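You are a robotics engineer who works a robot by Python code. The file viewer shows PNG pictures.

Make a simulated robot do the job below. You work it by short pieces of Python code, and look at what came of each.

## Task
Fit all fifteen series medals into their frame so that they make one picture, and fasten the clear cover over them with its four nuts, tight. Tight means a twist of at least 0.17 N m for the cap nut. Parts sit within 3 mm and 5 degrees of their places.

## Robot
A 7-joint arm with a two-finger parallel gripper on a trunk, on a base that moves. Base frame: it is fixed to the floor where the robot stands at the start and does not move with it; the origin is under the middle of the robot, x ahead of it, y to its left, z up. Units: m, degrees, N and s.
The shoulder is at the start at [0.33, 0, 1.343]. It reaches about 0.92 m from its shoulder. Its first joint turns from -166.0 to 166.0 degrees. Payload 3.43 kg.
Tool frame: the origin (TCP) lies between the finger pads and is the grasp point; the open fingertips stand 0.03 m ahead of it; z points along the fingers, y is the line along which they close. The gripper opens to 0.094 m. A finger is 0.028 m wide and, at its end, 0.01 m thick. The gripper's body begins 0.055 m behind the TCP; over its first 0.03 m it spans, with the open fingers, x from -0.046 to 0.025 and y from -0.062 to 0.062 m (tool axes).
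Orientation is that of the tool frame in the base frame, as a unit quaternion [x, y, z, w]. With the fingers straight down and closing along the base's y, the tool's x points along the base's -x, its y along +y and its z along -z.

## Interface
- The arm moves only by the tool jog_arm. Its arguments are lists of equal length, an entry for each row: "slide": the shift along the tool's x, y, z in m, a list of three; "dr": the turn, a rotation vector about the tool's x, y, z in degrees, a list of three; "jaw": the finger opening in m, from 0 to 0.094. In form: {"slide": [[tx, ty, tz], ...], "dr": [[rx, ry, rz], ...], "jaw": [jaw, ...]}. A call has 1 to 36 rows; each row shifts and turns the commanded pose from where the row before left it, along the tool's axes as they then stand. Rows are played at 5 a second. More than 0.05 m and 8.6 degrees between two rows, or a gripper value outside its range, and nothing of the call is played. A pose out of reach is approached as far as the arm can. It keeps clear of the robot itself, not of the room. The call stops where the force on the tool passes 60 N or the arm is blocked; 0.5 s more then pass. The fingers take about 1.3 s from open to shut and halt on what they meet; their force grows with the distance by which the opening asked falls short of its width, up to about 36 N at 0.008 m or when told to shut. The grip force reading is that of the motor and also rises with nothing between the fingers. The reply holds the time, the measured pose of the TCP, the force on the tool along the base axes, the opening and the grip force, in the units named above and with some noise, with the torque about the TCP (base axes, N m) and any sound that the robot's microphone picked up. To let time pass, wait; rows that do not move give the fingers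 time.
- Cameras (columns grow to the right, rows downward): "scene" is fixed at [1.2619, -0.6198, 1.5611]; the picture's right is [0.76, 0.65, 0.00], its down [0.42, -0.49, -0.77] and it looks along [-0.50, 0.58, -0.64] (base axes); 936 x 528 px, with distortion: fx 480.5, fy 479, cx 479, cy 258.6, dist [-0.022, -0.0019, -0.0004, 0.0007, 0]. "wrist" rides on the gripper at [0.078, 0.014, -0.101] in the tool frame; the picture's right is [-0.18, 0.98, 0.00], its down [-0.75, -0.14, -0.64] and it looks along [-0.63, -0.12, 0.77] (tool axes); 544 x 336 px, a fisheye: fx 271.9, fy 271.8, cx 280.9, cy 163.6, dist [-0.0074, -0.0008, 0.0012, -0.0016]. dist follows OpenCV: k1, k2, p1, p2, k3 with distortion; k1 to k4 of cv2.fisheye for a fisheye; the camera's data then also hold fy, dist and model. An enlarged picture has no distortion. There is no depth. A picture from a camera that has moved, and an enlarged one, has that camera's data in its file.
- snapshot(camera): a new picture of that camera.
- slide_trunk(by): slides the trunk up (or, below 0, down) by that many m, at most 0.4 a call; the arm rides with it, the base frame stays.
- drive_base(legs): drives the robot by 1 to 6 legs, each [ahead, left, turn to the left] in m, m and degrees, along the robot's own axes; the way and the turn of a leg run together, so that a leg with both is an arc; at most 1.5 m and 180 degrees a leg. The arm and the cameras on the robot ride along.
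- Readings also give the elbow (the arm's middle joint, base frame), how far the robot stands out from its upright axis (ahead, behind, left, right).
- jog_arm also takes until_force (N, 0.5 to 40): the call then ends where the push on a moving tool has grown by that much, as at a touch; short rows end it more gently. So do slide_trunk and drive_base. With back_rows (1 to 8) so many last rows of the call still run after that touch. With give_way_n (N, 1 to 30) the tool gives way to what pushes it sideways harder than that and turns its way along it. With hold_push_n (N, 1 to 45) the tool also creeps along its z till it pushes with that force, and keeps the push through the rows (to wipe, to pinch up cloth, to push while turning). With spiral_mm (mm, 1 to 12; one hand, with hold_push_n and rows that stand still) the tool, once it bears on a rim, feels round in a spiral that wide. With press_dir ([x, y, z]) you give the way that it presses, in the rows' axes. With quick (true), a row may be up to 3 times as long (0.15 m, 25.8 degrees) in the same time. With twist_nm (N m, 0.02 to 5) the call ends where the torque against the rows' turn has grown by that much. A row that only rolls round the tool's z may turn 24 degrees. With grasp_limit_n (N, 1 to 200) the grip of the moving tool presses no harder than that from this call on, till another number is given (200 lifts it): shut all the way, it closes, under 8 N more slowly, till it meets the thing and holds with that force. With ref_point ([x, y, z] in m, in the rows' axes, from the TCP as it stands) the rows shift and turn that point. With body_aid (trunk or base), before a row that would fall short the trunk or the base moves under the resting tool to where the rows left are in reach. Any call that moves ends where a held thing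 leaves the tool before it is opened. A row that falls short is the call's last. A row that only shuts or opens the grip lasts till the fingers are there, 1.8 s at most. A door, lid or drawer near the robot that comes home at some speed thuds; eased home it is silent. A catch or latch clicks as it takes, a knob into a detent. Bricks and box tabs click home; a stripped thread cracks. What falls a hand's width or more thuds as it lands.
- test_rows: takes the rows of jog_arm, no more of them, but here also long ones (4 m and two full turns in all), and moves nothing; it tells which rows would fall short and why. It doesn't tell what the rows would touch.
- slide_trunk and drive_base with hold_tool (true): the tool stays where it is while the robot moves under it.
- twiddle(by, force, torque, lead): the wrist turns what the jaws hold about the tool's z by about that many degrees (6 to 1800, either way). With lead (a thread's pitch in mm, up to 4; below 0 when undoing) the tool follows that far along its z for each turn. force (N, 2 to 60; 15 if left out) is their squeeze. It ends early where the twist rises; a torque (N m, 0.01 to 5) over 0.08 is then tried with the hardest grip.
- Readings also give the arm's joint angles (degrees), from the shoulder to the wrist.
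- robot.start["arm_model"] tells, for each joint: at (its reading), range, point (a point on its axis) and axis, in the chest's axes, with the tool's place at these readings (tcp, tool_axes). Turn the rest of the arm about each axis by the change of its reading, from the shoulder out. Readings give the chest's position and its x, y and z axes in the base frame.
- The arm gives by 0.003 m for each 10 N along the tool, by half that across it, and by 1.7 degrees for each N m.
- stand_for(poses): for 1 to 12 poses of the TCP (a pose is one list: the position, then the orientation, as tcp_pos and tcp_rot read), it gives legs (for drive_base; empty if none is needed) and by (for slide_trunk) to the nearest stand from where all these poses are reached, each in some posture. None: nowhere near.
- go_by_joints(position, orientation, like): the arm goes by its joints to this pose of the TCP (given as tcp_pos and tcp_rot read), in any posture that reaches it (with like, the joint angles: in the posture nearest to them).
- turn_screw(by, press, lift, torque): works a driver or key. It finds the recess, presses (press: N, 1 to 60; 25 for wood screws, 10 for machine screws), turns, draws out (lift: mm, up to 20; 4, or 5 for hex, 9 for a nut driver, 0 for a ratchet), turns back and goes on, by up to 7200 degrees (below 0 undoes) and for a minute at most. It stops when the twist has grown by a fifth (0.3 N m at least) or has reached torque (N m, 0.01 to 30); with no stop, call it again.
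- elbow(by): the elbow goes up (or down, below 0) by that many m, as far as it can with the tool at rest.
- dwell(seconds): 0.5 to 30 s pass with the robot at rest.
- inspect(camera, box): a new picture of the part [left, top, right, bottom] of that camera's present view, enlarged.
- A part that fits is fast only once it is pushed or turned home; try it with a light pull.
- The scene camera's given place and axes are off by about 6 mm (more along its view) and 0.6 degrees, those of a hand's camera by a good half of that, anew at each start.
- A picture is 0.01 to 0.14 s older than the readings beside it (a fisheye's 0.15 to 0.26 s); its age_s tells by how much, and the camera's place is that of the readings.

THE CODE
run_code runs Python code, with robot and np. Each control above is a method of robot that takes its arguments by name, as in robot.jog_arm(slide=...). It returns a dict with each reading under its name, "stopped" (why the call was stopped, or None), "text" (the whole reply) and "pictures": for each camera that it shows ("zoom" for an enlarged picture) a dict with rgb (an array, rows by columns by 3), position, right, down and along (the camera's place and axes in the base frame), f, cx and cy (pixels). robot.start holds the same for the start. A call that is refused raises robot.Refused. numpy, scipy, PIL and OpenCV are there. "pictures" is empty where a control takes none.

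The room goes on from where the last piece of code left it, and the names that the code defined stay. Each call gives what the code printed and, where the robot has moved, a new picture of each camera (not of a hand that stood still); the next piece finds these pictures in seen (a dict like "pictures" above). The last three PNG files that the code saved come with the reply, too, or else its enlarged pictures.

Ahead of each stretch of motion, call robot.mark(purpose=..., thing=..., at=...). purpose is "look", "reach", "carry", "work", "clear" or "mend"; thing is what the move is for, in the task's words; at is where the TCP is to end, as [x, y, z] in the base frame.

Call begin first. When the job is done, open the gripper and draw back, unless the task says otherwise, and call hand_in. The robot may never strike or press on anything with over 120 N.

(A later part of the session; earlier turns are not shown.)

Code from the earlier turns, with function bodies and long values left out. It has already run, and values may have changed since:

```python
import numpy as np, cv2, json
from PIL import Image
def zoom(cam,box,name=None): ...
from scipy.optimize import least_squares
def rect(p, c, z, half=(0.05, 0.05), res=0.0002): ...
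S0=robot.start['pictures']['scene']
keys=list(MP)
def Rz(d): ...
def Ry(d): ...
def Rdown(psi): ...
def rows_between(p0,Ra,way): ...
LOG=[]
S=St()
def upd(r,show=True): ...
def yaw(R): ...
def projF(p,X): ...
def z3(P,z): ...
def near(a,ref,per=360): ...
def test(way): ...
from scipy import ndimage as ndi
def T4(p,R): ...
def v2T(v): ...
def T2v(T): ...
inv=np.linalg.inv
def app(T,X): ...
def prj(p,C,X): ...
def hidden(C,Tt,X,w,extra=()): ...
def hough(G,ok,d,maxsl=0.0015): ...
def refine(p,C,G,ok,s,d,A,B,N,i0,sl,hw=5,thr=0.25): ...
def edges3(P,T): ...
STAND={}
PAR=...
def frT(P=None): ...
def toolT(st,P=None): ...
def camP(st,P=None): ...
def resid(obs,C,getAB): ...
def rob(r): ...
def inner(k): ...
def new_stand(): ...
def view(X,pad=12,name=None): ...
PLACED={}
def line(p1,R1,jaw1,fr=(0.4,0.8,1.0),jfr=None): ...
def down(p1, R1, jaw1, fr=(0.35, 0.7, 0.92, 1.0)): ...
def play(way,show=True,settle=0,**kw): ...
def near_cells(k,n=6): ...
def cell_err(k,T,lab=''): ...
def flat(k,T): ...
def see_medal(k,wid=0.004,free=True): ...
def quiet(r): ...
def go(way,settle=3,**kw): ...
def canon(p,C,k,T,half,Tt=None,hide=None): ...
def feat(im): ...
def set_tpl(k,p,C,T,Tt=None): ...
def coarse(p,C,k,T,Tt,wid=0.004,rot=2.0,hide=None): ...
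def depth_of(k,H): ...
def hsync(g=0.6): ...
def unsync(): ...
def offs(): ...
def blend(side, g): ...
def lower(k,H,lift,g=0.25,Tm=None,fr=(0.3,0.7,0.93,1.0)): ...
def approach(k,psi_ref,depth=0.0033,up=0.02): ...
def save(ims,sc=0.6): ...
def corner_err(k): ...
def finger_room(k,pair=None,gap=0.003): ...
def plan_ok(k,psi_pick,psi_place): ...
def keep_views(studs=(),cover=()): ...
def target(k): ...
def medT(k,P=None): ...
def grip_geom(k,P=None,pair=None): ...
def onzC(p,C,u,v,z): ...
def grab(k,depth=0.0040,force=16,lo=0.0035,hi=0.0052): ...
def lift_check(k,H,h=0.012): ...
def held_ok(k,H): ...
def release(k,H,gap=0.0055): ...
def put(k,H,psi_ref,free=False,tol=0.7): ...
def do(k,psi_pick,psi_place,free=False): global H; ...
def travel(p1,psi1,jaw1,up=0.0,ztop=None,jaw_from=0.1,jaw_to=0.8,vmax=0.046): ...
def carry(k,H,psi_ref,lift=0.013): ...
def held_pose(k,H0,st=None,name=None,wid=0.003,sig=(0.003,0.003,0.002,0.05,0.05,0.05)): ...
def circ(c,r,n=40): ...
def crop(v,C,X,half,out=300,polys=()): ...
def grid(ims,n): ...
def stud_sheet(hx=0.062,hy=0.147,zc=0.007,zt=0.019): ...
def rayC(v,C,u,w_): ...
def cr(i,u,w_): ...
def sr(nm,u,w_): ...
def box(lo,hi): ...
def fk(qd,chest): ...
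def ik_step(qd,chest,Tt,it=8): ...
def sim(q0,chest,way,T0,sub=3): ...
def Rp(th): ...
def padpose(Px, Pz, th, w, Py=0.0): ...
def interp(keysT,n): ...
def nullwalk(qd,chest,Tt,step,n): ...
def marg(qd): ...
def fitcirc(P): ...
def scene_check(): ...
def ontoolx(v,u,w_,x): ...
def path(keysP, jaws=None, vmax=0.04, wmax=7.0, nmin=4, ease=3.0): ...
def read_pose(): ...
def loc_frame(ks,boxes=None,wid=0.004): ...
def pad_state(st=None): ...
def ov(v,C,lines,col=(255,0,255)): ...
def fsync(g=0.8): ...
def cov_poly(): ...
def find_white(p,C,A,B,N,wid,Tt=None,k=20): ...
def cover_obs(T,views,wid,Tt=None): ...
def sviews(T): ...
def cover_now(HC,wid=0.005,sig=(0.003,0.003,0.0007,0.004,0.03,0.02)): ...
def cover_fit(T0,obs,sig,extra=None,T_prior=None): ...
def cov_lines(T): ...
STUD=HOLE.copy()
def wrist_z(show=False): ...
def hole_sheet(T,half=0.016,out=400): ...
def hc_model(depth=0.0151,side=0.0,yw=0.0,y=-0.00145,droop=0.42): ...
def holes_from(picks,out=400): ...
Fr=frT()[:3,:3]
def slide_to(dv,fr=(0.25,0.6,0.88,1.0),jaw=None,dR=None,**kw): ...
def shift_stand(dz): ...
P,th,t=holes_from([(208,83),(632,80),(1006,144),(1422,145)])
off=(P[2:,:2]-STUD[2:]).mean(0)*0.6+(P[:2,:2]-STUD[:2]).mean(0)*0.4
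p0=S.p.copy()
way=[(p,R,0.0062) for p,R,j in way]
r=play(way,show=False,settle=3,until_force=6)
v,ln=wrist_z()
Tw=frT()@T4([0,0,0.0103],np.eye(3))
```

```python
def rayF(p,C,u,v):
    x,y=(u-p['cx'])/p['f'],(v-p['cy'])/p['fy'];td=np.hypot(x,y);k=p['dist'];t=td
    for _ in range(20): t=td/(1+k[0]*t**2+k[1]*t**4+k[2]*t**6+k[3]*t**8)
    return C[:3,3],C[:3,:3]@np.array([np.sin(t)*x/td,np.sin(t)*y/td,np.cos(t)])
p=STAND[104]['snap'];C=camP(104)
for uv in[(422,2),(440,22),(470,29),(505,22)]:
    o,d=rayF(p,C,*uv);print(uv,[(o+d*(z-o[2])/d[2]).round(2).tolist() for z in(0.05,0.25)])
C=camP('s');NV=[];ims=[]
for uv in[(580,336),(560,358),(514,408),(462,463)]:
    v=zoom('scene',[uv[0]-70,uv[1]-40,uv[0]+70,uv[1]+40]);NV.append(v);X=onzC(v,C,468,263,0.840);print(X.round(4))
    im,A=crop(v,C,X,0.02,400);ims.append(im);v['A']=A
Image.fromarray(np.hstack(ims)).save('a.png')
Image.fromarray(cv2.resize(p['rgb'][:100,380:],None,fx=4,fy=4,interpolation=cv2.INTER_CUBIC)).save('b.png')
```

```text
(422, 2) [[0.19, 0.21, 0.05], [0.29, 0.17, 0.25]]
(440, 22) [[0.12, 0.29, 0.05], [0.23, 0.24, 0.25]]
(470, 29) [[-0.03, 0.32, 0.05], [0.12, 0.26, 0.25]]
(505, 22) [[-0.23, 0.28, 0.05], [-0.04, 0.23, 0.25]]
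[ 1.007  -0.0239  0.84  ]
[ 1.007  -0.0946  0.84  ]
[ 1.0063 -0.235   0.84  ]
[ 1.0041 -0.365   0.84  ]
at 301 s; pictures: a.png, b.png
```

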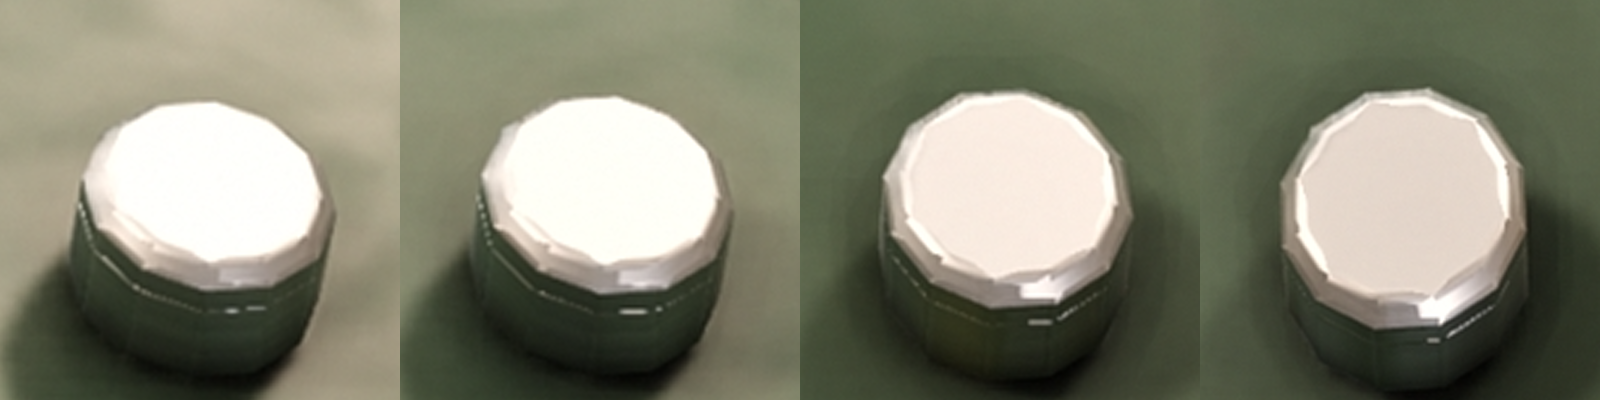

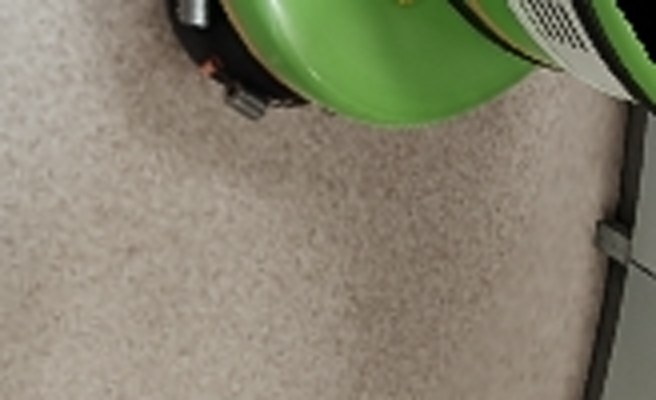

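```python
ZM=PAR['fr'][2]-0.0145;NH=0.0145
NUT=[]
for v,uv in zip(NV,[(212,184),(612,183),(1010,188),(1404,197)]):
    i=len(NUT);x=(np.array(uv,float)-[400*i,0]-v['A'][:,2])/v['A'][0,0];NUT.append(onzC(v,camP('s'),*x,ZM+NH))
print(np.round(NUT,4))
SW=app(frT(),z3(STUD,0.0182));print(SW.round(4))
T=toolT(new_stand());S.p=T[:3,3].copy();S.R=T[:3,:3].copy()
wayA=path([(S.p+[0,0,0.05],Rp(10)),(np.array([0.63,0.19,0.98]),Rp(50)),(np.array([0.72,0.06,0.97]),Rdown(110))],[0.01,0.025,0.04]);print(len(wayA),test(wayA))
ch=np.array(LOG[-1]['chest position']);o=sim(LOG[-1]['joint angles'],ch,wayA,T4(S.p,S.R))
for x in o[3::4]+o[-1:]: print(x[0].round(0),x[1][3].round(2))
ch2=ch+[0.15,0,0];T0=T4(wayA[-1][0]+[0.15,0,0],wayA[-1][1]);tour=[(T0[:3,3],T0[:3,:3])]
for n,s_ in zip(range(4),(3,1,2,0)): tour+=[(NUT[n]+[0,0,0.02],Rdown(130)),(SW[s_]+[0,0,0.03],Rdown(200))]
o=sim(o[-1][0],ch2,interp(tour,8),T0)
for x in o[7::8]: print(x[0].round(0),x[1][3].round(2),'m %.0f'%marg(x[0]))
```

```text
[[ 1.0088 -0.026   0.8456]
 [ 1.0088 -0.0961  0.8456]
 [ 1.0082 -0.2363  0.8456]
 [ 1.0062 -0.3665  0.8456]]
[[0.6619 0.0911 0.8638]
 [0.6629 0.3867 0.8638]
 [0.7859 0.0907 0.8638]
 [0.7869 0.3863 0.8638]]
17 every row is in reach
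[  13.   17. -117.   94.  -56. -102.    8.] [ 0.45 -0.1   0.99]
[  21.   15. -108.  117.  -32. -107.  -13.] [ 0.44 -0.11  0.99]
[  30.   17.  -94.  127.   -1. -115.  -35.] [ 0.46 -0.13  0.99]
[  30.   25.  -77.  122.   29. -124.  -46.] [ 0.51 -0.16  1.02]
[  30.   26.  -76.  121.   31. -124.  -47.] [ 0.52 -0.16  1.02]
[ 33.  39. -78.  89.  38. -96. -83.] [ 0.72 -0.21  1.06] m 19
[ -25.   52.  -81.   79.   51.  -90. -100.] [0.75 0.05 1.12] m 25
[ 42.  39. -81.  90.  39. -96. -89.] [ 0.7  -0.24  1.06] m 19
[-29.  45. -82.  91.  45. -96. -86.] [0.71 0.05 1.09] m 19
[  57.   45.  -85.   88.   45.  -92. -102.] [ 0.67 -0.31  1.09] m 23
[  43.   37. -113.  125.   35. -105. -114.] [ 0.68 -0.23  1.04] m 10
[  63.   52.  -86.   77.   52.  -85. -116.] [ 0.67 -0.36  1.12] m 30
[  61.   28. -141.  136.   18. -112. -109.] [ 0.59 -0.23  1.01] m 3
at 301 s; pictures: scene, wrist
```

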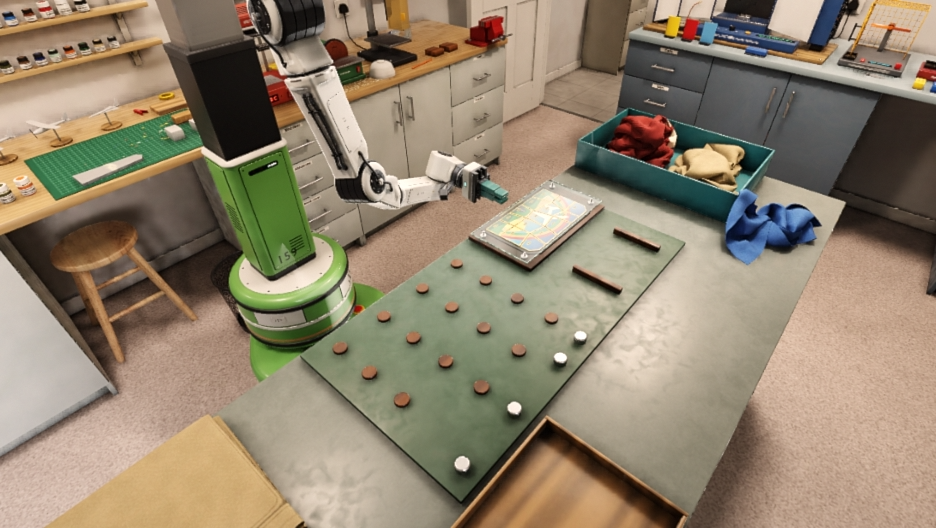

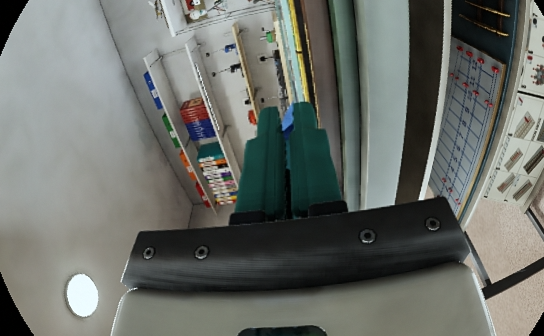

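```python
robot.mark(purpose='reach',thing='first cap nut',at=(NUT[0]+[0,0,0.019]).tolist())
wayA=path([(S.p+[0,0,0.05],Rp(10)),(np.array([0.66,0.18,0.965]),Rp(45)),(np.array([0.86,-0.01,0.94]),Rdown(115))],[0.01,0.025,0.04],vmax=0.042);tt=test(wayA);print(len(wayA),tt)
if 'every row' in tt:
    r=go(wayA,settle=0);S.psi=115;print(r['joint angles'],r['elbow'])
    if r['elbow'][2]>0.99:
        r=robot.drive_base(legs=[[0.12,0,0]]);upd(r);print(r['robot x, y, heading'])
        T=toolT(new_stand());S.p=T[:3,3].copy();S.R=T[:3,:3].copy();S.raw=T4(S.p,S.R)
save([STAND[new_stand()]['snap']['rgb'][:20,:20]],1)
```

```text
17 every row is in reach
t 304.4 stop None F [-0.5, -1.1, -0.2] w 0.0388 gf 0.1 q7 -61.0 q6 -104.2 elbz 1.0885 []
[32.0, 44.3, -77.2, 97.7, 44.6, -104.2, -61.0] [0.595, -0.2212, 1.0885]
t 306.2 stop None tcp [ 0.9768 -0.0111  0.9403] err mm [116.8  -1.1   0.3] deg [ 0.17 -0.38 -0.09] F [0.2, 0.0, 0.6] w 0.0388 gf 0.1 q [32.0, 44.2, -77.3, 97.8, 44.4, -104.1, -60.9] elb [0.7075, -0.2198, 1.0878] {}
[0.1389, -0.109, -0.2]
at 306 s; pictures: scene, wrist, a.png
```

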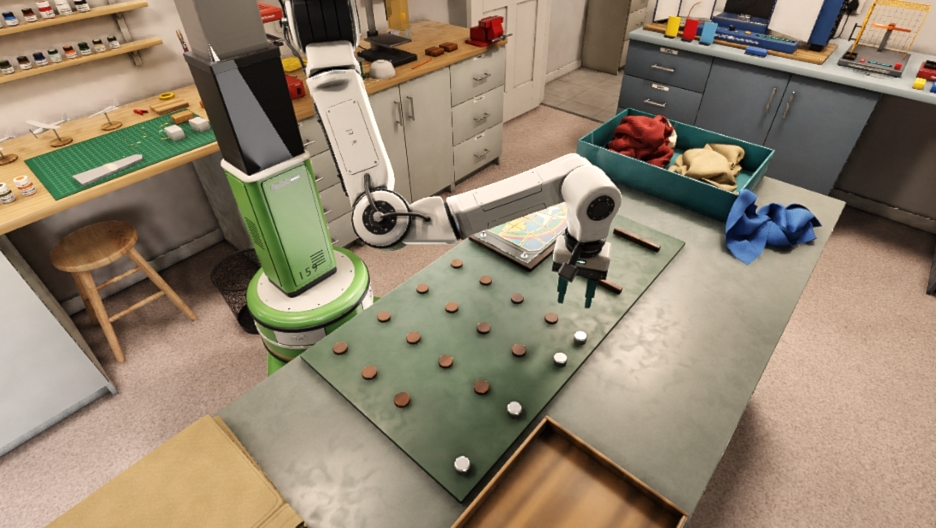

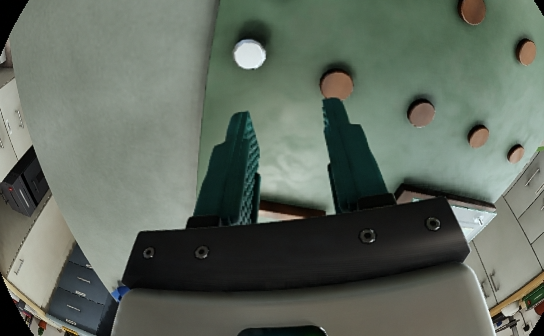

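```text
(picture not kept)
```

```python
st=new_stand();vN=view(NUT[0][None]);C=camP(st)
def pin(v,C): p=dict(v);p.update(position=C[:3,3],right=C[:3,0],down=C[:3,1],along=C[:3,2]);return p
def gon(r,ph,z=0): a=np.radians(ph+15+30*np.arange(12));return np.stack([r*np.cos(a),r*np.sin(a),0*a+z],1)
def top(v,C,c,z,polys=(),half=0.02,res=0.0001):
    im=rect(pin(v,C),c,z,(half,half),res).copy()
    for P in polys: cv2.polylines(im,[np.round(np.stack([P[:,1]-c[1]+half,P[:,0]-c[0]+half],1)/res*16).astype(np.int32)],True,(255,0,255),1,cv2.LINE_AA,4)
    return im
ims=[top(vN,C,NUT[0],NUT[0][2],[circ(NUT[0],0.0125)])]+[top(NV[i],camP('s'),NUT[i],NUT[i][2],[circ(NUT[i],0.0125)]) for i in range(4)]
Image.fromarray(grid(ims+[cv2.resize(vN['rgb'],(400,400))],3)).save('a.png')
```

```text
at 306 s; pictures: a.png
```

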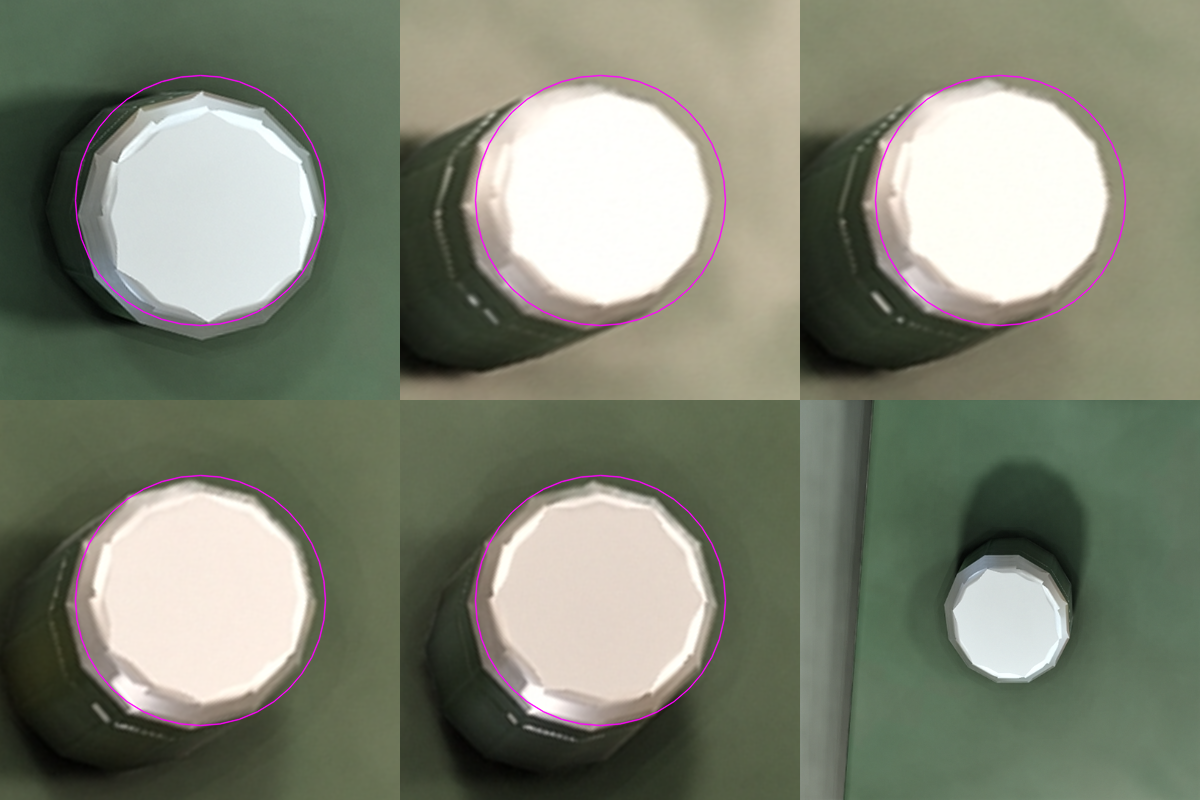

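```python
NR=0.01245;NTOP=0.8451;NRING=0.0015
for n_ in NUT: n_[2]=NTOP;n_[1]+=0.0003
def nut_fit(T0,wid=0.004,sigz=0.0005,sigt=0.003,phr=4.0):
    # T0: nut's top centre, corners along its x; returns the fitted pose
    st=new_stand();C=camP(st);Tt=toolT(st);v=view(T0[:3,3][None]);ring=gon(NR,-15)[:,:2]
    def Gs(T,w):
        out=[]
        for A,B,N in edges3(ring,T@T4([0,0,-NRING],np.eye(3))):
            s=np.linspace(0.15,0.85,12);d=np.arange(-round(w/5e-5),round(w/5e-5)+1)*5e-5;X=A+s[:,None,None]*(B-A)+d[None,:,None]*N;uv=prj(v,C,X).astype(np.float32)
            im=cv2.remap(v['rgb'].astype(np.float32),uv[...,0],uv[...,1],cv2.INTER_CUBIC);ok=~hidden(C,Tt,X,v['w']+0.002)
            G=np.linalg.norm(ndi.gaussian_filter1d(np.sqrt(np.maximum(im,0))*12,1.5,axis=1,order=1),axis=2);out.append((s,d,G,ok,A,B,N))
        return out
    best=(-1,);sh=np.arange(-wid,wid+1e-9,0.0001);DX,DY=np.meshgrid(sh,sh,indexing='ij')
    for ph in np.arange(-phr,phr+0.1,2.0):
        T=T0@T4([0,0,0],Rz(ph));sc=0
        for s,d,G,ok,A,B,N in Gs(T,wid*1.45+0.0005):
            pr=ndi.maximum_filter1d(np.sqrt(np.where(ok,G,1.0)).mean(0),5);n=T[:3,:3].T@N;sc=sc+np.interp(DX*n[0]+DY*n[1],d,pr)
        j=np.unravel_index(sc.argmax(),sc.shape)
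        if sc[j]>best[0]: best=(sc[j],T@T4([DX[j],DY[j],0],np.eye(3)))
    T=best[1];Xr=z3(ring,-NRING)
    for it in range(2):
        obs=[]
        for i,(s,d,G,ok,A,B,N) in enumerate(Gs(T,0.0007)):
            b,bs=hough(G,ok,d,0.0003);b=b*np.exp(-(d/0.0006)**2);j=b.argmax()
            if b[j]>1.0:
                o=refine(v,C,G,ok,s,d,A,B,N,j,bs[j],hw=3)
                if o is not None: obs.append((st,('N',i),o,v['f']*0.6))
        def f(x,sp=False):
            Tm=T@v2T(x);r=resid(obs,C,lambda ft:app(Tm,Xr[[ft[1],(ft[1]+1)%12]]))
            return (r,Tm) if sp else np.r_[rob(r),T2v(inv(T0)@Tm)/[0.005,0.005,sigz,sigt,sigt,0.2]]
        sol=least_squares(f,np.zeros(6),x_scale=0.001);r,T=f(sol.x,True)
    Hn=inv(Tt)@T;ph=near(np.degrees(np.arctan2(Hn[1,0],Hn[0,0])),15,30)-15
    print('  nut edges',len(obs),np.abs(r).max(1).round(1),'in tool x %.2f y %.2f depth %.2f off-square %.1f tilt %.1f %.1f'%(Hn[0,3]*1e3,Hn[1,3]*1e3,(0.03-Hn[2,3])*1e3,ph,-np.degrees(Hn[0,2]),-np.degrees(Hn[1,2])),'world',T[:3,3].round(4))
    im,_=crop(v,C,T[:3,3],0.02,360,[app(T,Xr)])
    return T,Hn,im,len(obs)
NDEP=0.0108
def nut_hover(i,psi,first=False):
    p=NUT[i]+[0,0,0.03-NDEP]
    robot.mark(purpose='reach',thing='cap nut %d'%(i+1),at=p.tolist())
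    if not first: unsync()
    way=travel(p+[0,0,NDEP+0.008],psi,0.036,up=0 if first else 0.03,ztop=None if first else 0.925,vmax=0.044)
    go(way);S.psi=psi
    return nut_fit(T4(NUT[i],np.eye(3)),0.005)
S.moff=[0,0,0.0003]
Tn,Hn,im,ne=nut_hover(0,135,True);print((toolT(new_stand())[:3,3]-S.p)*1000);save([im],1)
```

```text
t 308.0 stop None F [0.1, -0.37, 0.14] w 0.0358 gf 0.1 q7 -85.2 q6 -92.3 elbz 1.1029 []
  nut edges 12 [1.4 2.7 5.  1.2 1.  2.8 2.1 0.8 0.6 1.  1.  0.2] in tool x 0.10 y -2.42 depth -8.08 off-square 0.6 tilt 0.2 0.1 world [ 1.0094 -0.0262  0.8451]
[-1.21649285 -2.14563719  0.08468907]
at 308 s; pictures: scene, wrist, a.png
```

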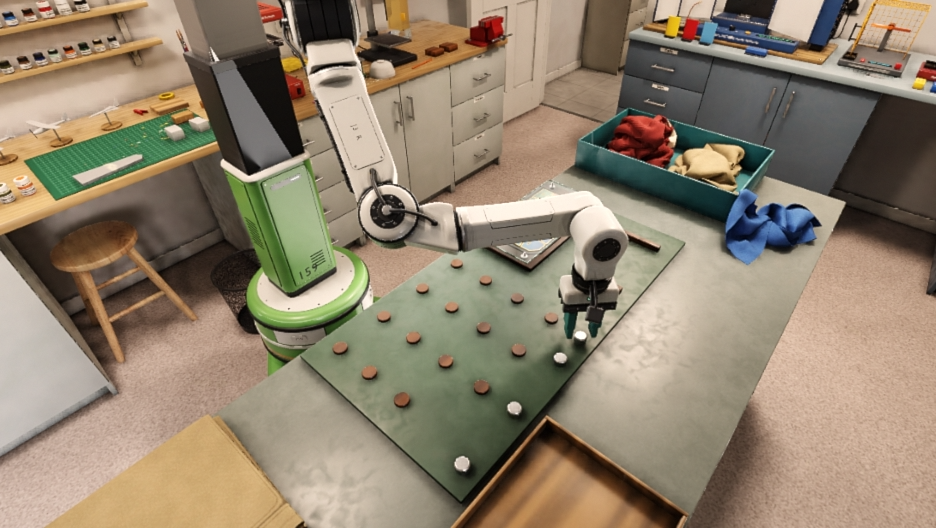

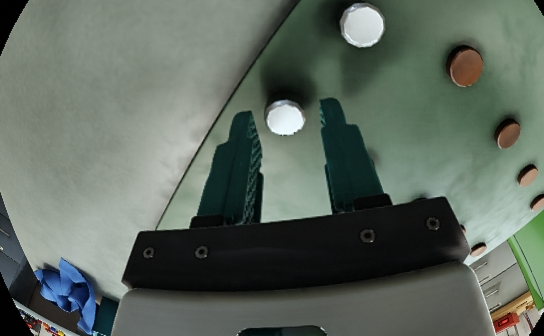

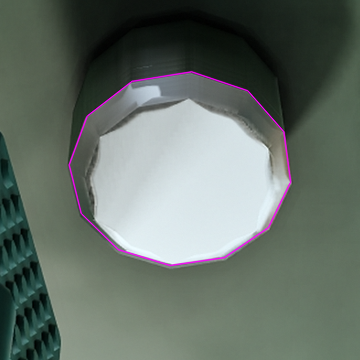

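```python
import inspect as _i
def nut_fit(T0,wid=0.004,sigz=0.0005,sigt=0.003,phr=4.0):
    st=new_stand();C=camP(st);Tt=toolT(st);v=view(T0[:3,3][None]);ring=gon(NR,-15)[:,:2];rgb=v['rgb'].astype(np.float32)
    def Gs(T,w):
        out=[]
        for A,B,N in edges3(ring,T@T4([0,0,-NRING],np.eye(3))):
            s=np.linspace(0.15,0.85,12);d=np.arange(-round(w/5e-5),round(w/5e-5)+1)*5e-5;X=A+s[:,None,None]*(B-A)+d[None,:,None]*N;uv=prj(v,C,X).astype(np.float32)
            im=cv2.remap(rgb,uv[...,0],uv[...,1],cv2.INTER_CUBIC);ok=~hidden(C,Tt,X,v['w']+0.002)
            G=np.linalg.norm(ndi.gaussian_filter1d(np.sqrt(np.maximum(im,0))*12,1.5,axis=1,order=1),axis=2);out.append((s,d,G,ok,A,B,N))
        return out
    best=(-1,);sh=np.arange(-wid,wid+1e-9,0.0001);DX,DY=np.meshgrid(sh,sh,indexing='ij')
    for ph in np.arange(-phr,phr+0.1,2.0):
        T=T0@T4([0,0,0],Rz(ph));sc=0
        for s,d,G,ok,A,B,N in Gs(T,wid*1.45+0.0005):
            pr=ndi.maximum_filter1d(np.sqrt(np.where(ok,G,1.0)).mean(0),5);n=T[:3,:3].T@N;sc=sc+np.interp(DX*n[0]+DY*n[1],d,pr)
        j=np.unravel_index(sc.argmax(),sc.shape)
        if sc[j]>best[0]: best=(sc[j],T@T4([DX[j],DY[j],0],np.eye(3)))
    T=best[1];Xr=z3(ring,-NRING)
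    for it in range(3):
        obs=[]
        for i,(s,d,G,ok,A,B,N) in enumerate(Gs(T,0.0009)):
            b,bs=hough(G,ok,d,0.0002);vv=C[:3,3]-A
            if vv@N/vv[2]<-0.1:
                pk=[j for j in range(4,len(d)-4) if b[j]==b[j-3:j+4].max() and b[j]>max(1.2,0.15*b.max())]
                if not pk: continue
                j=pk[-1]
            else: j=(b*np.exp(-(d/0.0006)**2)).argmax()
            if b[j]>1.0:
                o=refine(v,C,G,ok,s,d,A,B,N,j,bs[j],hw=3)
                if o is not None: obs.append((st,('N',i),o,v['f']*0.6))
        def f(x,sp=False):
            Tm=T@v2T(x);r=resid(obs,C,lambda ft:app(Tm,Xr[[ft[1],(ft[1]+1)%12]]))
            return (r,Tm) if sp else np.r_[rob(r),T2v(inv(T0)@Tm)/[0.005,0.005,sigz,sigt,sigt,0.2]]
        sol=least_squares(f,np.zeros(6),x_scale=0.001);r,T=f(sol.x,True)
    Hn=inv(Tt)@T;ph=near(np.degrees(np.arctan2(Hn[1,0],Hn[0,0])),15,30)-15
    print('  nut edges',len(obs),r.mean(1).round(1),'in tool x %.2f y %.2f depth %.2f off-square %.1f tilt %.1f %.1f'%(Hn[0,3]*1e3,Hn[1,3]*1e3,(0.03-Hn[2,3])*1e3,ph,-np.degrees(Hn[0,2]),-np.degrees(Hn[1,2])),'world',T[:3,3].round(4))
    im,_=crop(v,C,T[:3,3],0.02,360,[app(T,Xr)])
    return T,Hn,im,len(obs)
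for NR in (0.01245,0.0126,0.0127): Tn,Hn,im,ne=nut_fit(T4(NUT[0],np.eye(3)),0.004)
NR=0.0126
def nut_grab(Tn,force=22):
    fsync(0.6);p=Tn[:3,3].copy();p[2]=NTOP+0.03-NDEP
    go(down(p,Rdown(S.psi),0.033,(0.35,0.75,0.95,1.0)))
    Tn2=Tn.copy();Tn2[2,3]=NTOP;Tn2,Hn,im,ne=nut_fit(Tn2,0.003);way=[]
    if abs(Hn[0,3])>0.0012 or abs(Hn[1,3])>0.002:
        d=toolT(new_stand())[:3,:3]@np.array([Hn[0,3],Hn[1,3],0])*0.8;way=line(S.p+d,S.R,S.jaw,(0.5,1.0));print('  small correction')
    last=way[-1] if way else (S.p,S.R)
    go(way+[(last[0],last[1],0.0)],settle=3,grasp_limit_n=force)
    T0=toolT(new_stand())@Hn;T0[2,3]=Tn2[2,3]
    Tn,Hn,im2,ne=nut_fit(T0,0.003);return Hn,[im,im2]
Hn,ims=nut_grab(Tn);save(ims,1)
```

```text
nut edges 12 [ 0.3  0.3  0.1  0.5  0.3 -0.   0.2  0.6  0.2  0.1  0.1  0.3] in tool x 0.62 y -2.39 depth -6.80 off-square 0.1 tilt -0.0 -0.0 world [ 1.0097 -0.0266  0.8464]
  nut edges 12 [-0.   0.  -0.2  0.3  0.1 -0.3 -0.1  0.3 -0.1 -0.  -0.   0. ] in tool x -0.15 y -2.51 depth -8.11 off-square 0.0 tilt 0.0 -0.0 world [ 1.0093 -0.026   0.8451]
  nut edges 12 [-0.2 -0.2 -0.3  0.1 -0.  -0.4 -0.3  0.  -0.2 -0.1 -0.1 -0.1] in tool x -0.65 y -2.59 depth -8.96 off-square 0.1 tilt 0.1 -0.0 world [ 1.009  -0.0255  0.8442]
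t 309.5 stop None F [-0.21, 0.09, 0.36] w 0.033 gf 0.0 q7 -86.0 q6 -89.8 elbz 1.098 []
  nut edges 12 [ 0.1  0.2 -0.1  0.3  0.3  0.1  0.1 -0.   0.2  0.2  0.   0.2] in tool x 1.25 y -1.17 depth 11.71 off-square 0.1 tilt 0.1 0.1 world [ 1.0095 -0.026   0.8459]
  small correction
t 312.3 stop None F [-0.17, -0.02, 1.23] w 0.0237 gf 18.7 q7 -86.2 q6 -89.5 elbz 1.0983 []
  nut edges 9 [-0.1 -0.2  0.1  0.1 -0.1 -0.1  0.   0.   0. ] in tool x -0.27 y -0.12 depth 11.27 off-square 0.2 tilt 0.1 0.1 world [ 1.0102 -0.0249  0.8457]
at 312 s; pictures: scene, wrist, a.png
```

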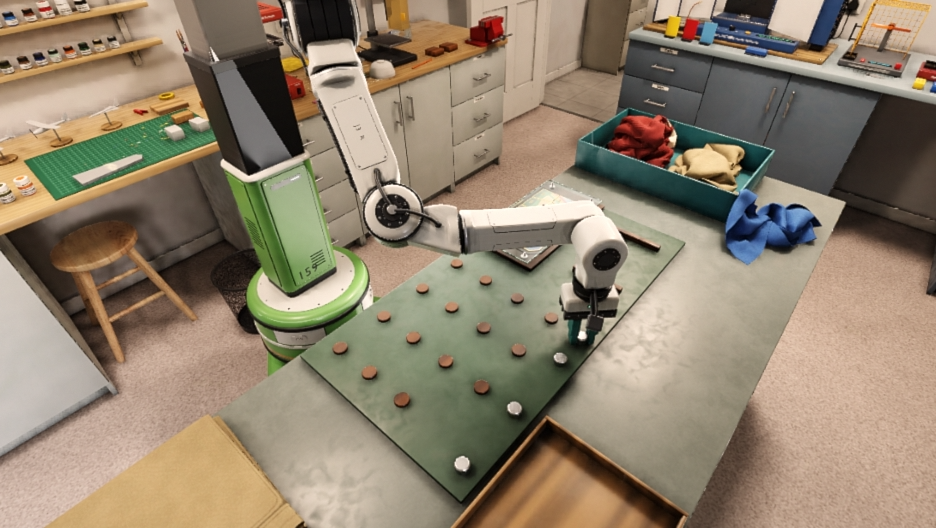

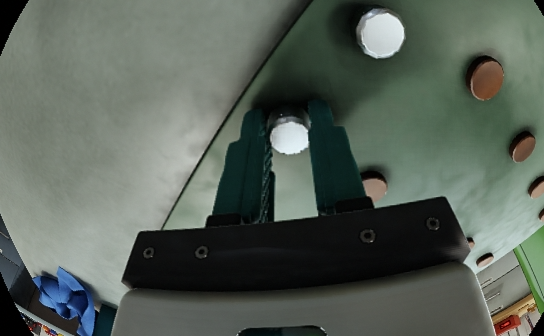

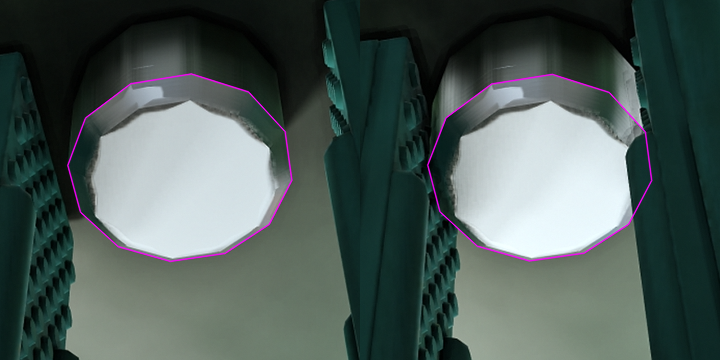

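```python
NR=0.01263;NH=0.014
def nut_pose(Hn,si,psi,gap):
    # tool pose with the nut's underside 'gap' over the stud's tip
    R=Rdown(psi);return SW[si]+[0,0,gap+NH]-R@Hn[:3,3],R
def nut_state(Hn,si):
    st=new_stand();T=toolT(st)@Hn;b=app(T,[0,0,-NH]);d=(b-SW[si])*1000;n=T[:3,2]
    print('  nut foot vs stud tip',d.round(2),'over cover %.2f'%(d[2]+7.9),'lean %.2f %.2f'%(np.degrees(n[0]),np.degrees(n[1])),'est-cmd',((toolT(st)[:3,3]-S.p)*1000).round(2));return d
def vis_medals(n=5):
    st=new_stand();C=camP(st);out=[]
    for kk in keys:
        X=app(PLACED[kk],z3(inner(kk),0));Xe=np.concatenate([np.linspace(a,b,5) for a,b in zip(X,np.roll(X,-1,0))])
        uv=projF(pin(STAND[st]['snap'],C),Xe);vis=((uv>5).all(1)&(uv<[539,331]).all(1)&~hidden(C,toolT(st),Xe,STAND[st]['w'])).mean()
        if vis>0.45: out.append((np.linalg.norm(X.mean(0)-C[:3,3])/vis,kk))
    return [x[1] for x in sorted(out)[:n]]
def stud_view(si,Hn=None):
    st=new_stand();v=view(SW[si][None]);pol=[circ(SW[si]-[0,0,0.0119],0.0077)]
    if Hn is not None: pol+=[app(toolT(st)@Hn,z3(gon(NR,-15)[:,:2],-NRING))]
    a=crop(v,camP(st),SW[si]+[0,0,0.003],0.024,400,pol)[0]
    C=camP('s');c=(SW[si]-C[:3,3])@C[:3,:3];uv=[S0['cx']+S0['f']*c[0]/c[2],S0['cy']+S0['fy']*c[1]/c[2]]
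    v=zoom('scene',[uv[0]-70,uv[1]-40,uv[0]+70,uv[1]+40]);b=crop(v,C,SW[si]+[0,0,0.003],0.024,400,pol)[0]
    return [a,b]
def nut_carry(Hn,si,psi):
    unsync();p,R=nut_pose(Hn,si,psi,0.007)
    robot.mark(purpose='carry',thing='cap nut',at=(p-[0,0,0.011]).tolist())
    way=travel(p,psi,0.0,up=0.02,ztop=0.925,vmax=0.044);tt=test(way[1::2]+way[-1:])
    if 'every row' not in tt: print(tt);raise RuntimeError('reach')
    go(way);S.psi=psi
    Tn,Hn,im,ne=nut_fit(toolT(new_stand())@Hn,0.001,sigz=0.0003,phr=2);ks=vis_medals();print('  ',ks);loc_frame(ks,wid=0.003);d=nut_state(Hn,si)
    return Hn,d,stud_view(si,Hn)
Hn=Hn@T4([0,0,-0.0003],np.eye(3));si=3
Hn,d,ims=nut_carry(Hn,si,225);save(ims,1)
```

```text
t 316.8 stop None F [0.17, 0.01, -0.06] w 0.0237 gf 19.0 q7 -125.5 q6 -84.7 elbz 1.1559 []
  nut edges 6 [ 0.3  0.1 -0.1  0.8 -1.2  0.9] in tool x -0.29 y -0.08 depth 11.13 off-square 0.6 tilt 0.0 0.1 world [0.7871 0.3863 0.8834]
   ['6', '13', '3']
  obs 11 med 0.40 out [(('M', '6', 1), 4.8)] est-read [-0.   1.7 -0.2  0.3  0.5 -1.2]
  nut foot vs stud tip [ 0.98 -0.77  6.1 ] over cover 14.00 lean -0.18 -0.07 est-cmd [ 0.89 -0.77 -1.06]
at 317 s; pictures: scene, wrist, a.png
```

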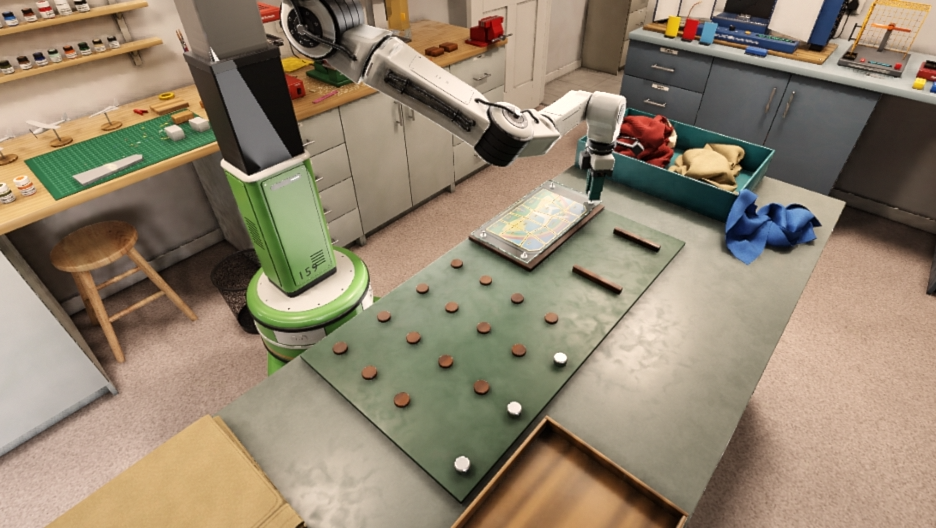

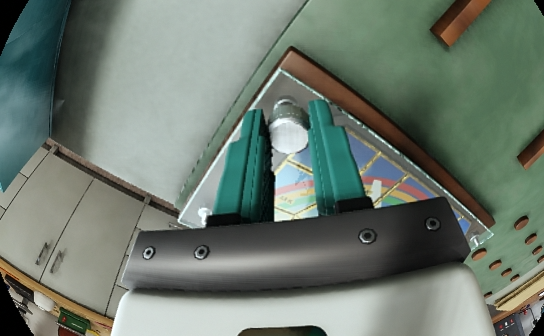

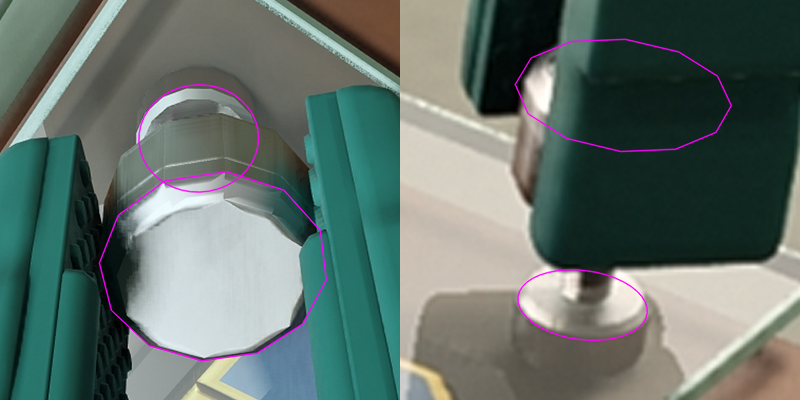

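```python
def nut_lower(Hn,si,gap,g,fr=(0.3,0.7,0.93,1.0),**kw):
    fsync(g);p,R=nut_pose(Hn,si,S.psi,gap)
    r=play(down(p,R,0.0,fr),show=False,settle=3,**kw);quiet(r);print('  torque',r['wrist_torque'])
    loc_frame(vis_medals(),wid=0.003);return nut_state(Hn,si),r
d,r=nut_lower(Hn,si,0.0012,0.6)
if np.hypot(*d[:2])<1.0:
    d,r=nut_lower(Hn,si,-0.0075,0.8,fr=(0.1,0.2,0.32,0.45,0.58,0.7,0.8,0.9,1.0),until_force=3)
save(stud_view(si,Hn),1)
```

```text
t 318.3 stop None F [-0.03, 0.0, -0.4] w 0.0237 gf 19.4 q7 -125.9 q6 -84.1 elbz 1.1584 []
  torque [0.0, -0.03, 0.01]
  obs 7 med 0.84 out [] est-read [-0.4  1.1 -0.2 -0.3  0.2 -0.7]
  nut foot vs stud tip [ 1.43 -0.37  1.35] over cover 9.25 lean -0.19 -0.04 est-cmd [ 1.34 -0.4   0.15]
at 318 s; pictures: scene, wrist, a.png
```

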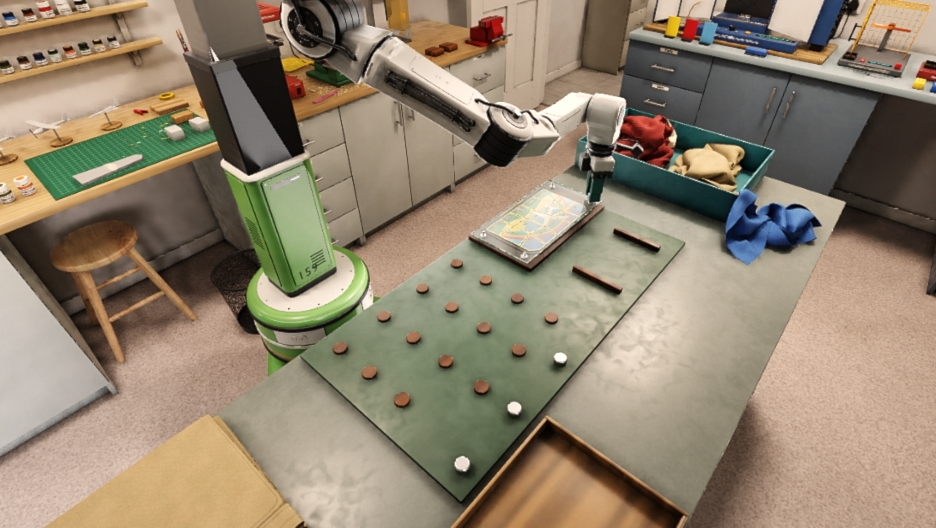

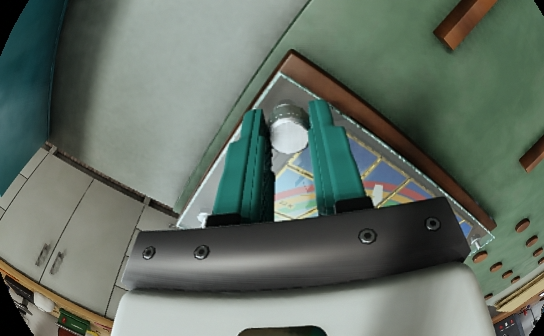

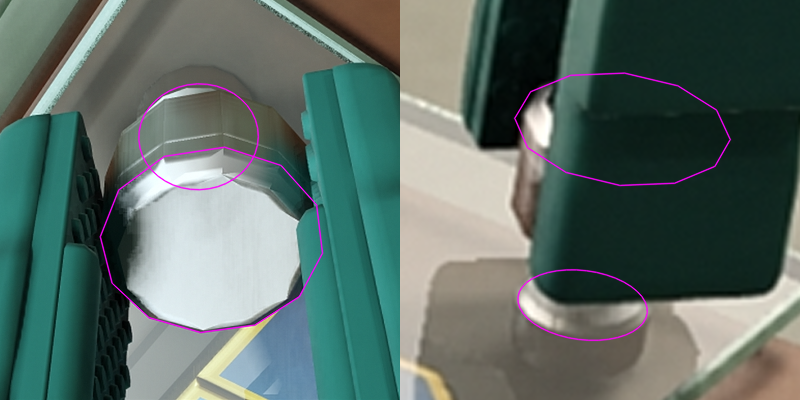

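```python
def nut_seat(Hn,si,d,g=0.85):
    c=np.r_[-d[:2]*g/1000,0];z0=d[2]/1000
    way=[(S.p+c*a+[0,0,-z],S.R,0.0) for a,z in((0.6,0.0001),(1,0.0004),(1,0.0012),(1,0.0024),(1,0.0036),(1,0.0048),(1,0.006),(1,0.007),(1,z0+0.0075))]
    r=play(way,show=False,settle=3,until_force=3);quiet(r);print('  torque',r['wrist_torque'])
    if r['stopped']:
        r=robot.dwell(seconds=0.5);upd(r,False);quiet(r)
    loc_frame(vis_medals(),wid=0.003);return nut_state(Hn,si),r
def play(way,show=True,settle=0,**kw):
    way=list(way)+[way[-1]]*settle
    r=robot.jog_arm(**rows_between(S.p,S.R,way),**kw)
    S.raw=S.raw@inv(T4(S.p,S.R))@T4(way[-1][0],way[-1][1])
    S.p=np.array(way[-1][0],float);S.R=way[-1][1];S.jaw=way[-1][2]
    upd(r,show)
    if r['stopped']: S.p=S.mp.copy();S.R=S.mR.copy();S.raw=T4(S.p,S.R)
    return r
d,r=nut_seat(Hn,si,d+[0.15,-0.15,0])
Tn,Hn2,im,ne=nut_fit(toolT(new_stand())@Hn,0.001,sigz=0.0005,sigt=0.02,phr=2)
save(stud_view(si,Hn),1)
```

```text
t 320.3 stop stopped in row 8: the force on the tool changed by as much as was asked; the commanded pose now lies on the row's line, as far along as the tool got F [-0.4, -0.9, -1.9] w 0.0237 gf 19.2 q7 -125.3 q6 -83.0 elbz 1.1555 []
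  torque [-0.05, 0.02, 0.01]
t 320.8 stop None F [-1.31, -1.65, -1.26] w 0.0237 gf 19.2 q7 -125.4 q6 -83.0 elbz 1.1561 []
  obs 7 med 0.23 out [] est-read [ 0.   1.  -1.1 -0.3 -0.7 -0.6]
  nut foot vs stud tip [-0.42 -0.47 -3.53] over cover 4.37 lean -0.05 0.05 est-cmd [ 0.73 -0.72  1.08]
  nut edges 7 [ 0.   0.1 -0.1  0.7 -1.   0.5  0. ] in tool x -0.24 y -0.09 depth 11.29 off-square -0.1 tilt -0.1 0.3 world [0.7865 0.3859 0.8745]
at 321 s; pictures: scene, wrist, a.png
```

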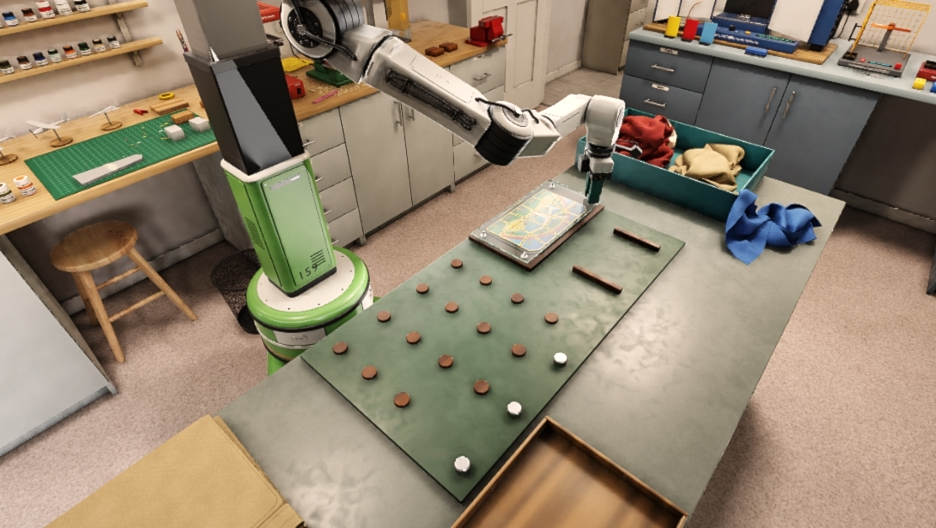

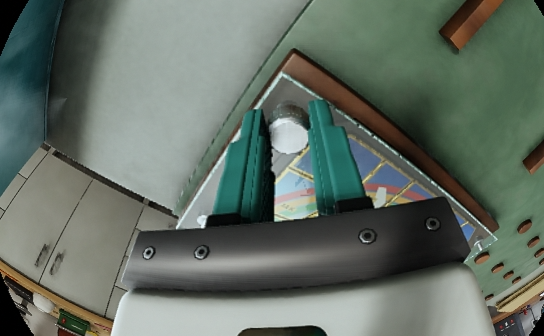

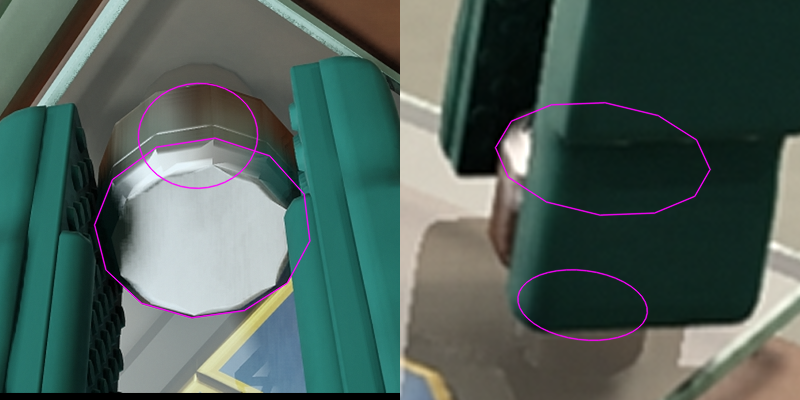

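```python
def turn(deg,step=18,**kw):
    n=int(np.ceil(abs(deg)/step));a=deg/n
    r=robot.jog_arm(slide=[[0,0,0]]*(n+3),dr=[[0,0,a]]*n+[[0,0,0]]*3,jaw=[0.0]*(n+3),**kw);upd(r,False);quiet(r)
    S.p=S.mp.copy();S.R=S.mR.copy();S.raw=T4(S.p,S.R);print('  torque',r['wrist_torque'],'psi',round(yaw(S.mR),1),[l for l in r['text'].split('\n')[13:]]);return r
robot.mark(purpose='work',thing='cap nut',at=(S.p-[0,0,0.004]).tolist())
r=turn(270,hold_push_n=3,twist_nm=0.2)
S.psi=near(yaw(S.mR),-45)
Tn,Hn2,im,ne=nut_fit(toolT(new_stand())@Hn,0.0015,sigz=0.0005,sigt=0.02,phr=6)
ks=vis_medals();print(ks);loc_frame(ks,wid=0.003);d=nut_state(Hn2,si)
save(stud_view(si,Hn2),1)
```

```text
t 324.6 stop None F [-3.41, -4.22, 2.45] w 0.0237 gf 19.1 q7 119.6 q6 -99.7 elbz 1.0763 []
  torque [-0.01, 0.07, -0.04] psi -45.0 ['stands out: [0.699, 0.45, 0.592, 0.317]', 'chest position: [0.4689, -0.1115, 1.3481]', 'chest axes: [[1.0, -0.004, -0.0001], [0.004, 1.0, 0.0], [0.0001, 0.0, 1.0]]']
  nut edges 9 [-0.3  0.4  0.3 -2.7  1.1 -1.7  1.   1.2 -1.1] in tool x -0.48 y -0.21 depth 10.82 off-square -0.5 tilt -0.7 -0.3 world [0.7862 0.387  0.8728]
['13', '7', '14', '12', '9']
  obs 20 med 0.27 out [] est-read [-1.6  0.  -0.2  1.1 -0.2 -1.8]
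  nut foot vs stud tip [ 0.19 -0.57 -4.7 ] over cover 3.20 lean 0.06 0.73 est-cmd [ 1.13 -1.11  0.22]
at 325 s; pictures: scene, wrist, a.png
```

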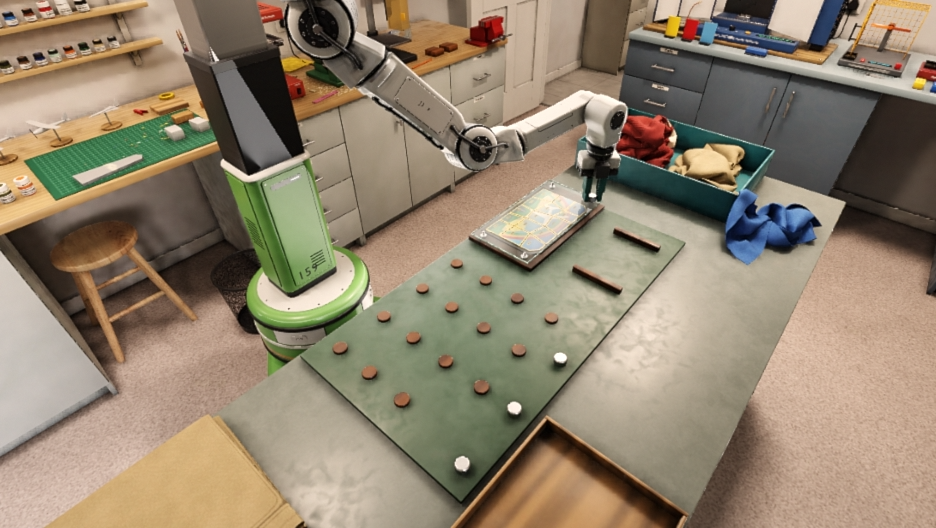

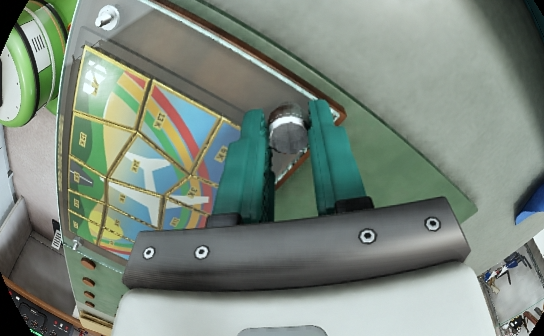

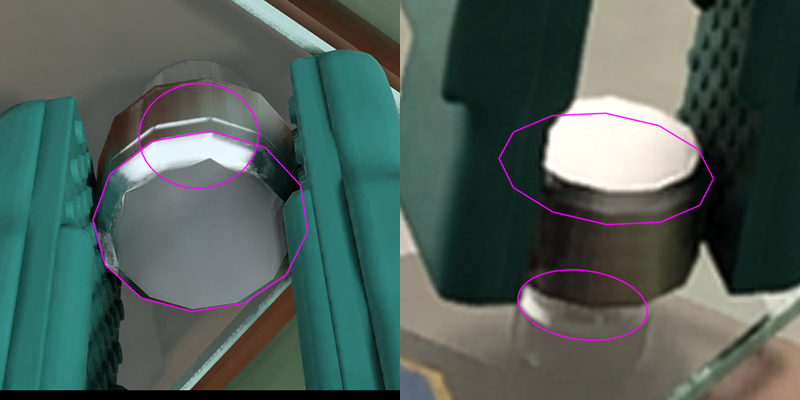

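```python
def ease(r):
    Fm=np.array(r.get('mean force',r['force']));Fm[2]=0
    if np.linalg.norm(Fm)>3:
        r=play([(S.p+Fm*0.00014,S.R,0.0)],show=False,settle=2);quiet(r)
    return r
def studs_sheet(half=0.02,out=300):
    ims=[];C=camP('s')
    for si_ in range(4):
        c=(SW[si_]-C[:3,3])@C[:3,:3];uv=[S0['cx']+S0['f']*c[0]/c[2],S0['cy']+S0['fy']*c[1]/c[2]];v=zoom('scene',[uv[0]-70,uv[1]-40,uv[0]+70,uv[1]+40])
        ims.append(crop(v,C,SW[si_]-[0,0,0.002],half,out,[circ(SW[si_]-[0,0,0.0182],0.0077)[20:],circ(SW[si_]+[0,0,-0.0079+NH-NRING],NR,12)])[0])
    return np.hstack(ims)
r=ease(r)
r=robot.twiddle(by=1500,force=15,torque=0.28,lead=1.1);upd(r,False);print(r['text'])
S.p=S.mp.copy();S.R=S.mR.copy();S.raw=T4(S.p,S.R);S.jaw=r['gripper_width']
Image.fromarray(studs_sheet()).save('a.png')
```

```text
t 325.3 stop None F [-1.42, -1.53, 0.72] w 0.0237 gf 19.2 q7 119.6 q6 -99.7 elbz 1.0763 []
t: 389.2
tcp_pos: [0.7872, 0.387, 0.8897]
tcp_rot: [-0.25, 0.968, 0.001, -0.002]
force: [-0.6, 0.3, -0.6]
mean force: [-0.37, -0.06, 0.3]
wrist_torque: [0.0, -0.01, -0.01]
gripper_width: 0.0375
grasp_force: 0.0
joint angles: [-52.6, 37.7, -20.9, 63.9, 12.9, -99.6, 42.4]
elbow: [0.6105, 0.0959, 1.0791]
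trunk travel left (down, up): [-0.544, 0.066]
robot x, y, heading: [0.1376, -0.1115, -0.4]
stands out: [0.695, 0.45, 0.565, 0.317]
chest position: [0.4691, -0.1114, 1.3481]
chest axes: [[1.0, -0.004, -0.0002], [0.004, 1.0, -0.0001], [0.0002, 0.0001, 1.0]]
fingers rolled: 816.0
strokes: 7
stopped: the twist at the wrist rose to the torque asked for
at 389 s; pictures: scene, wrist, a.png
```

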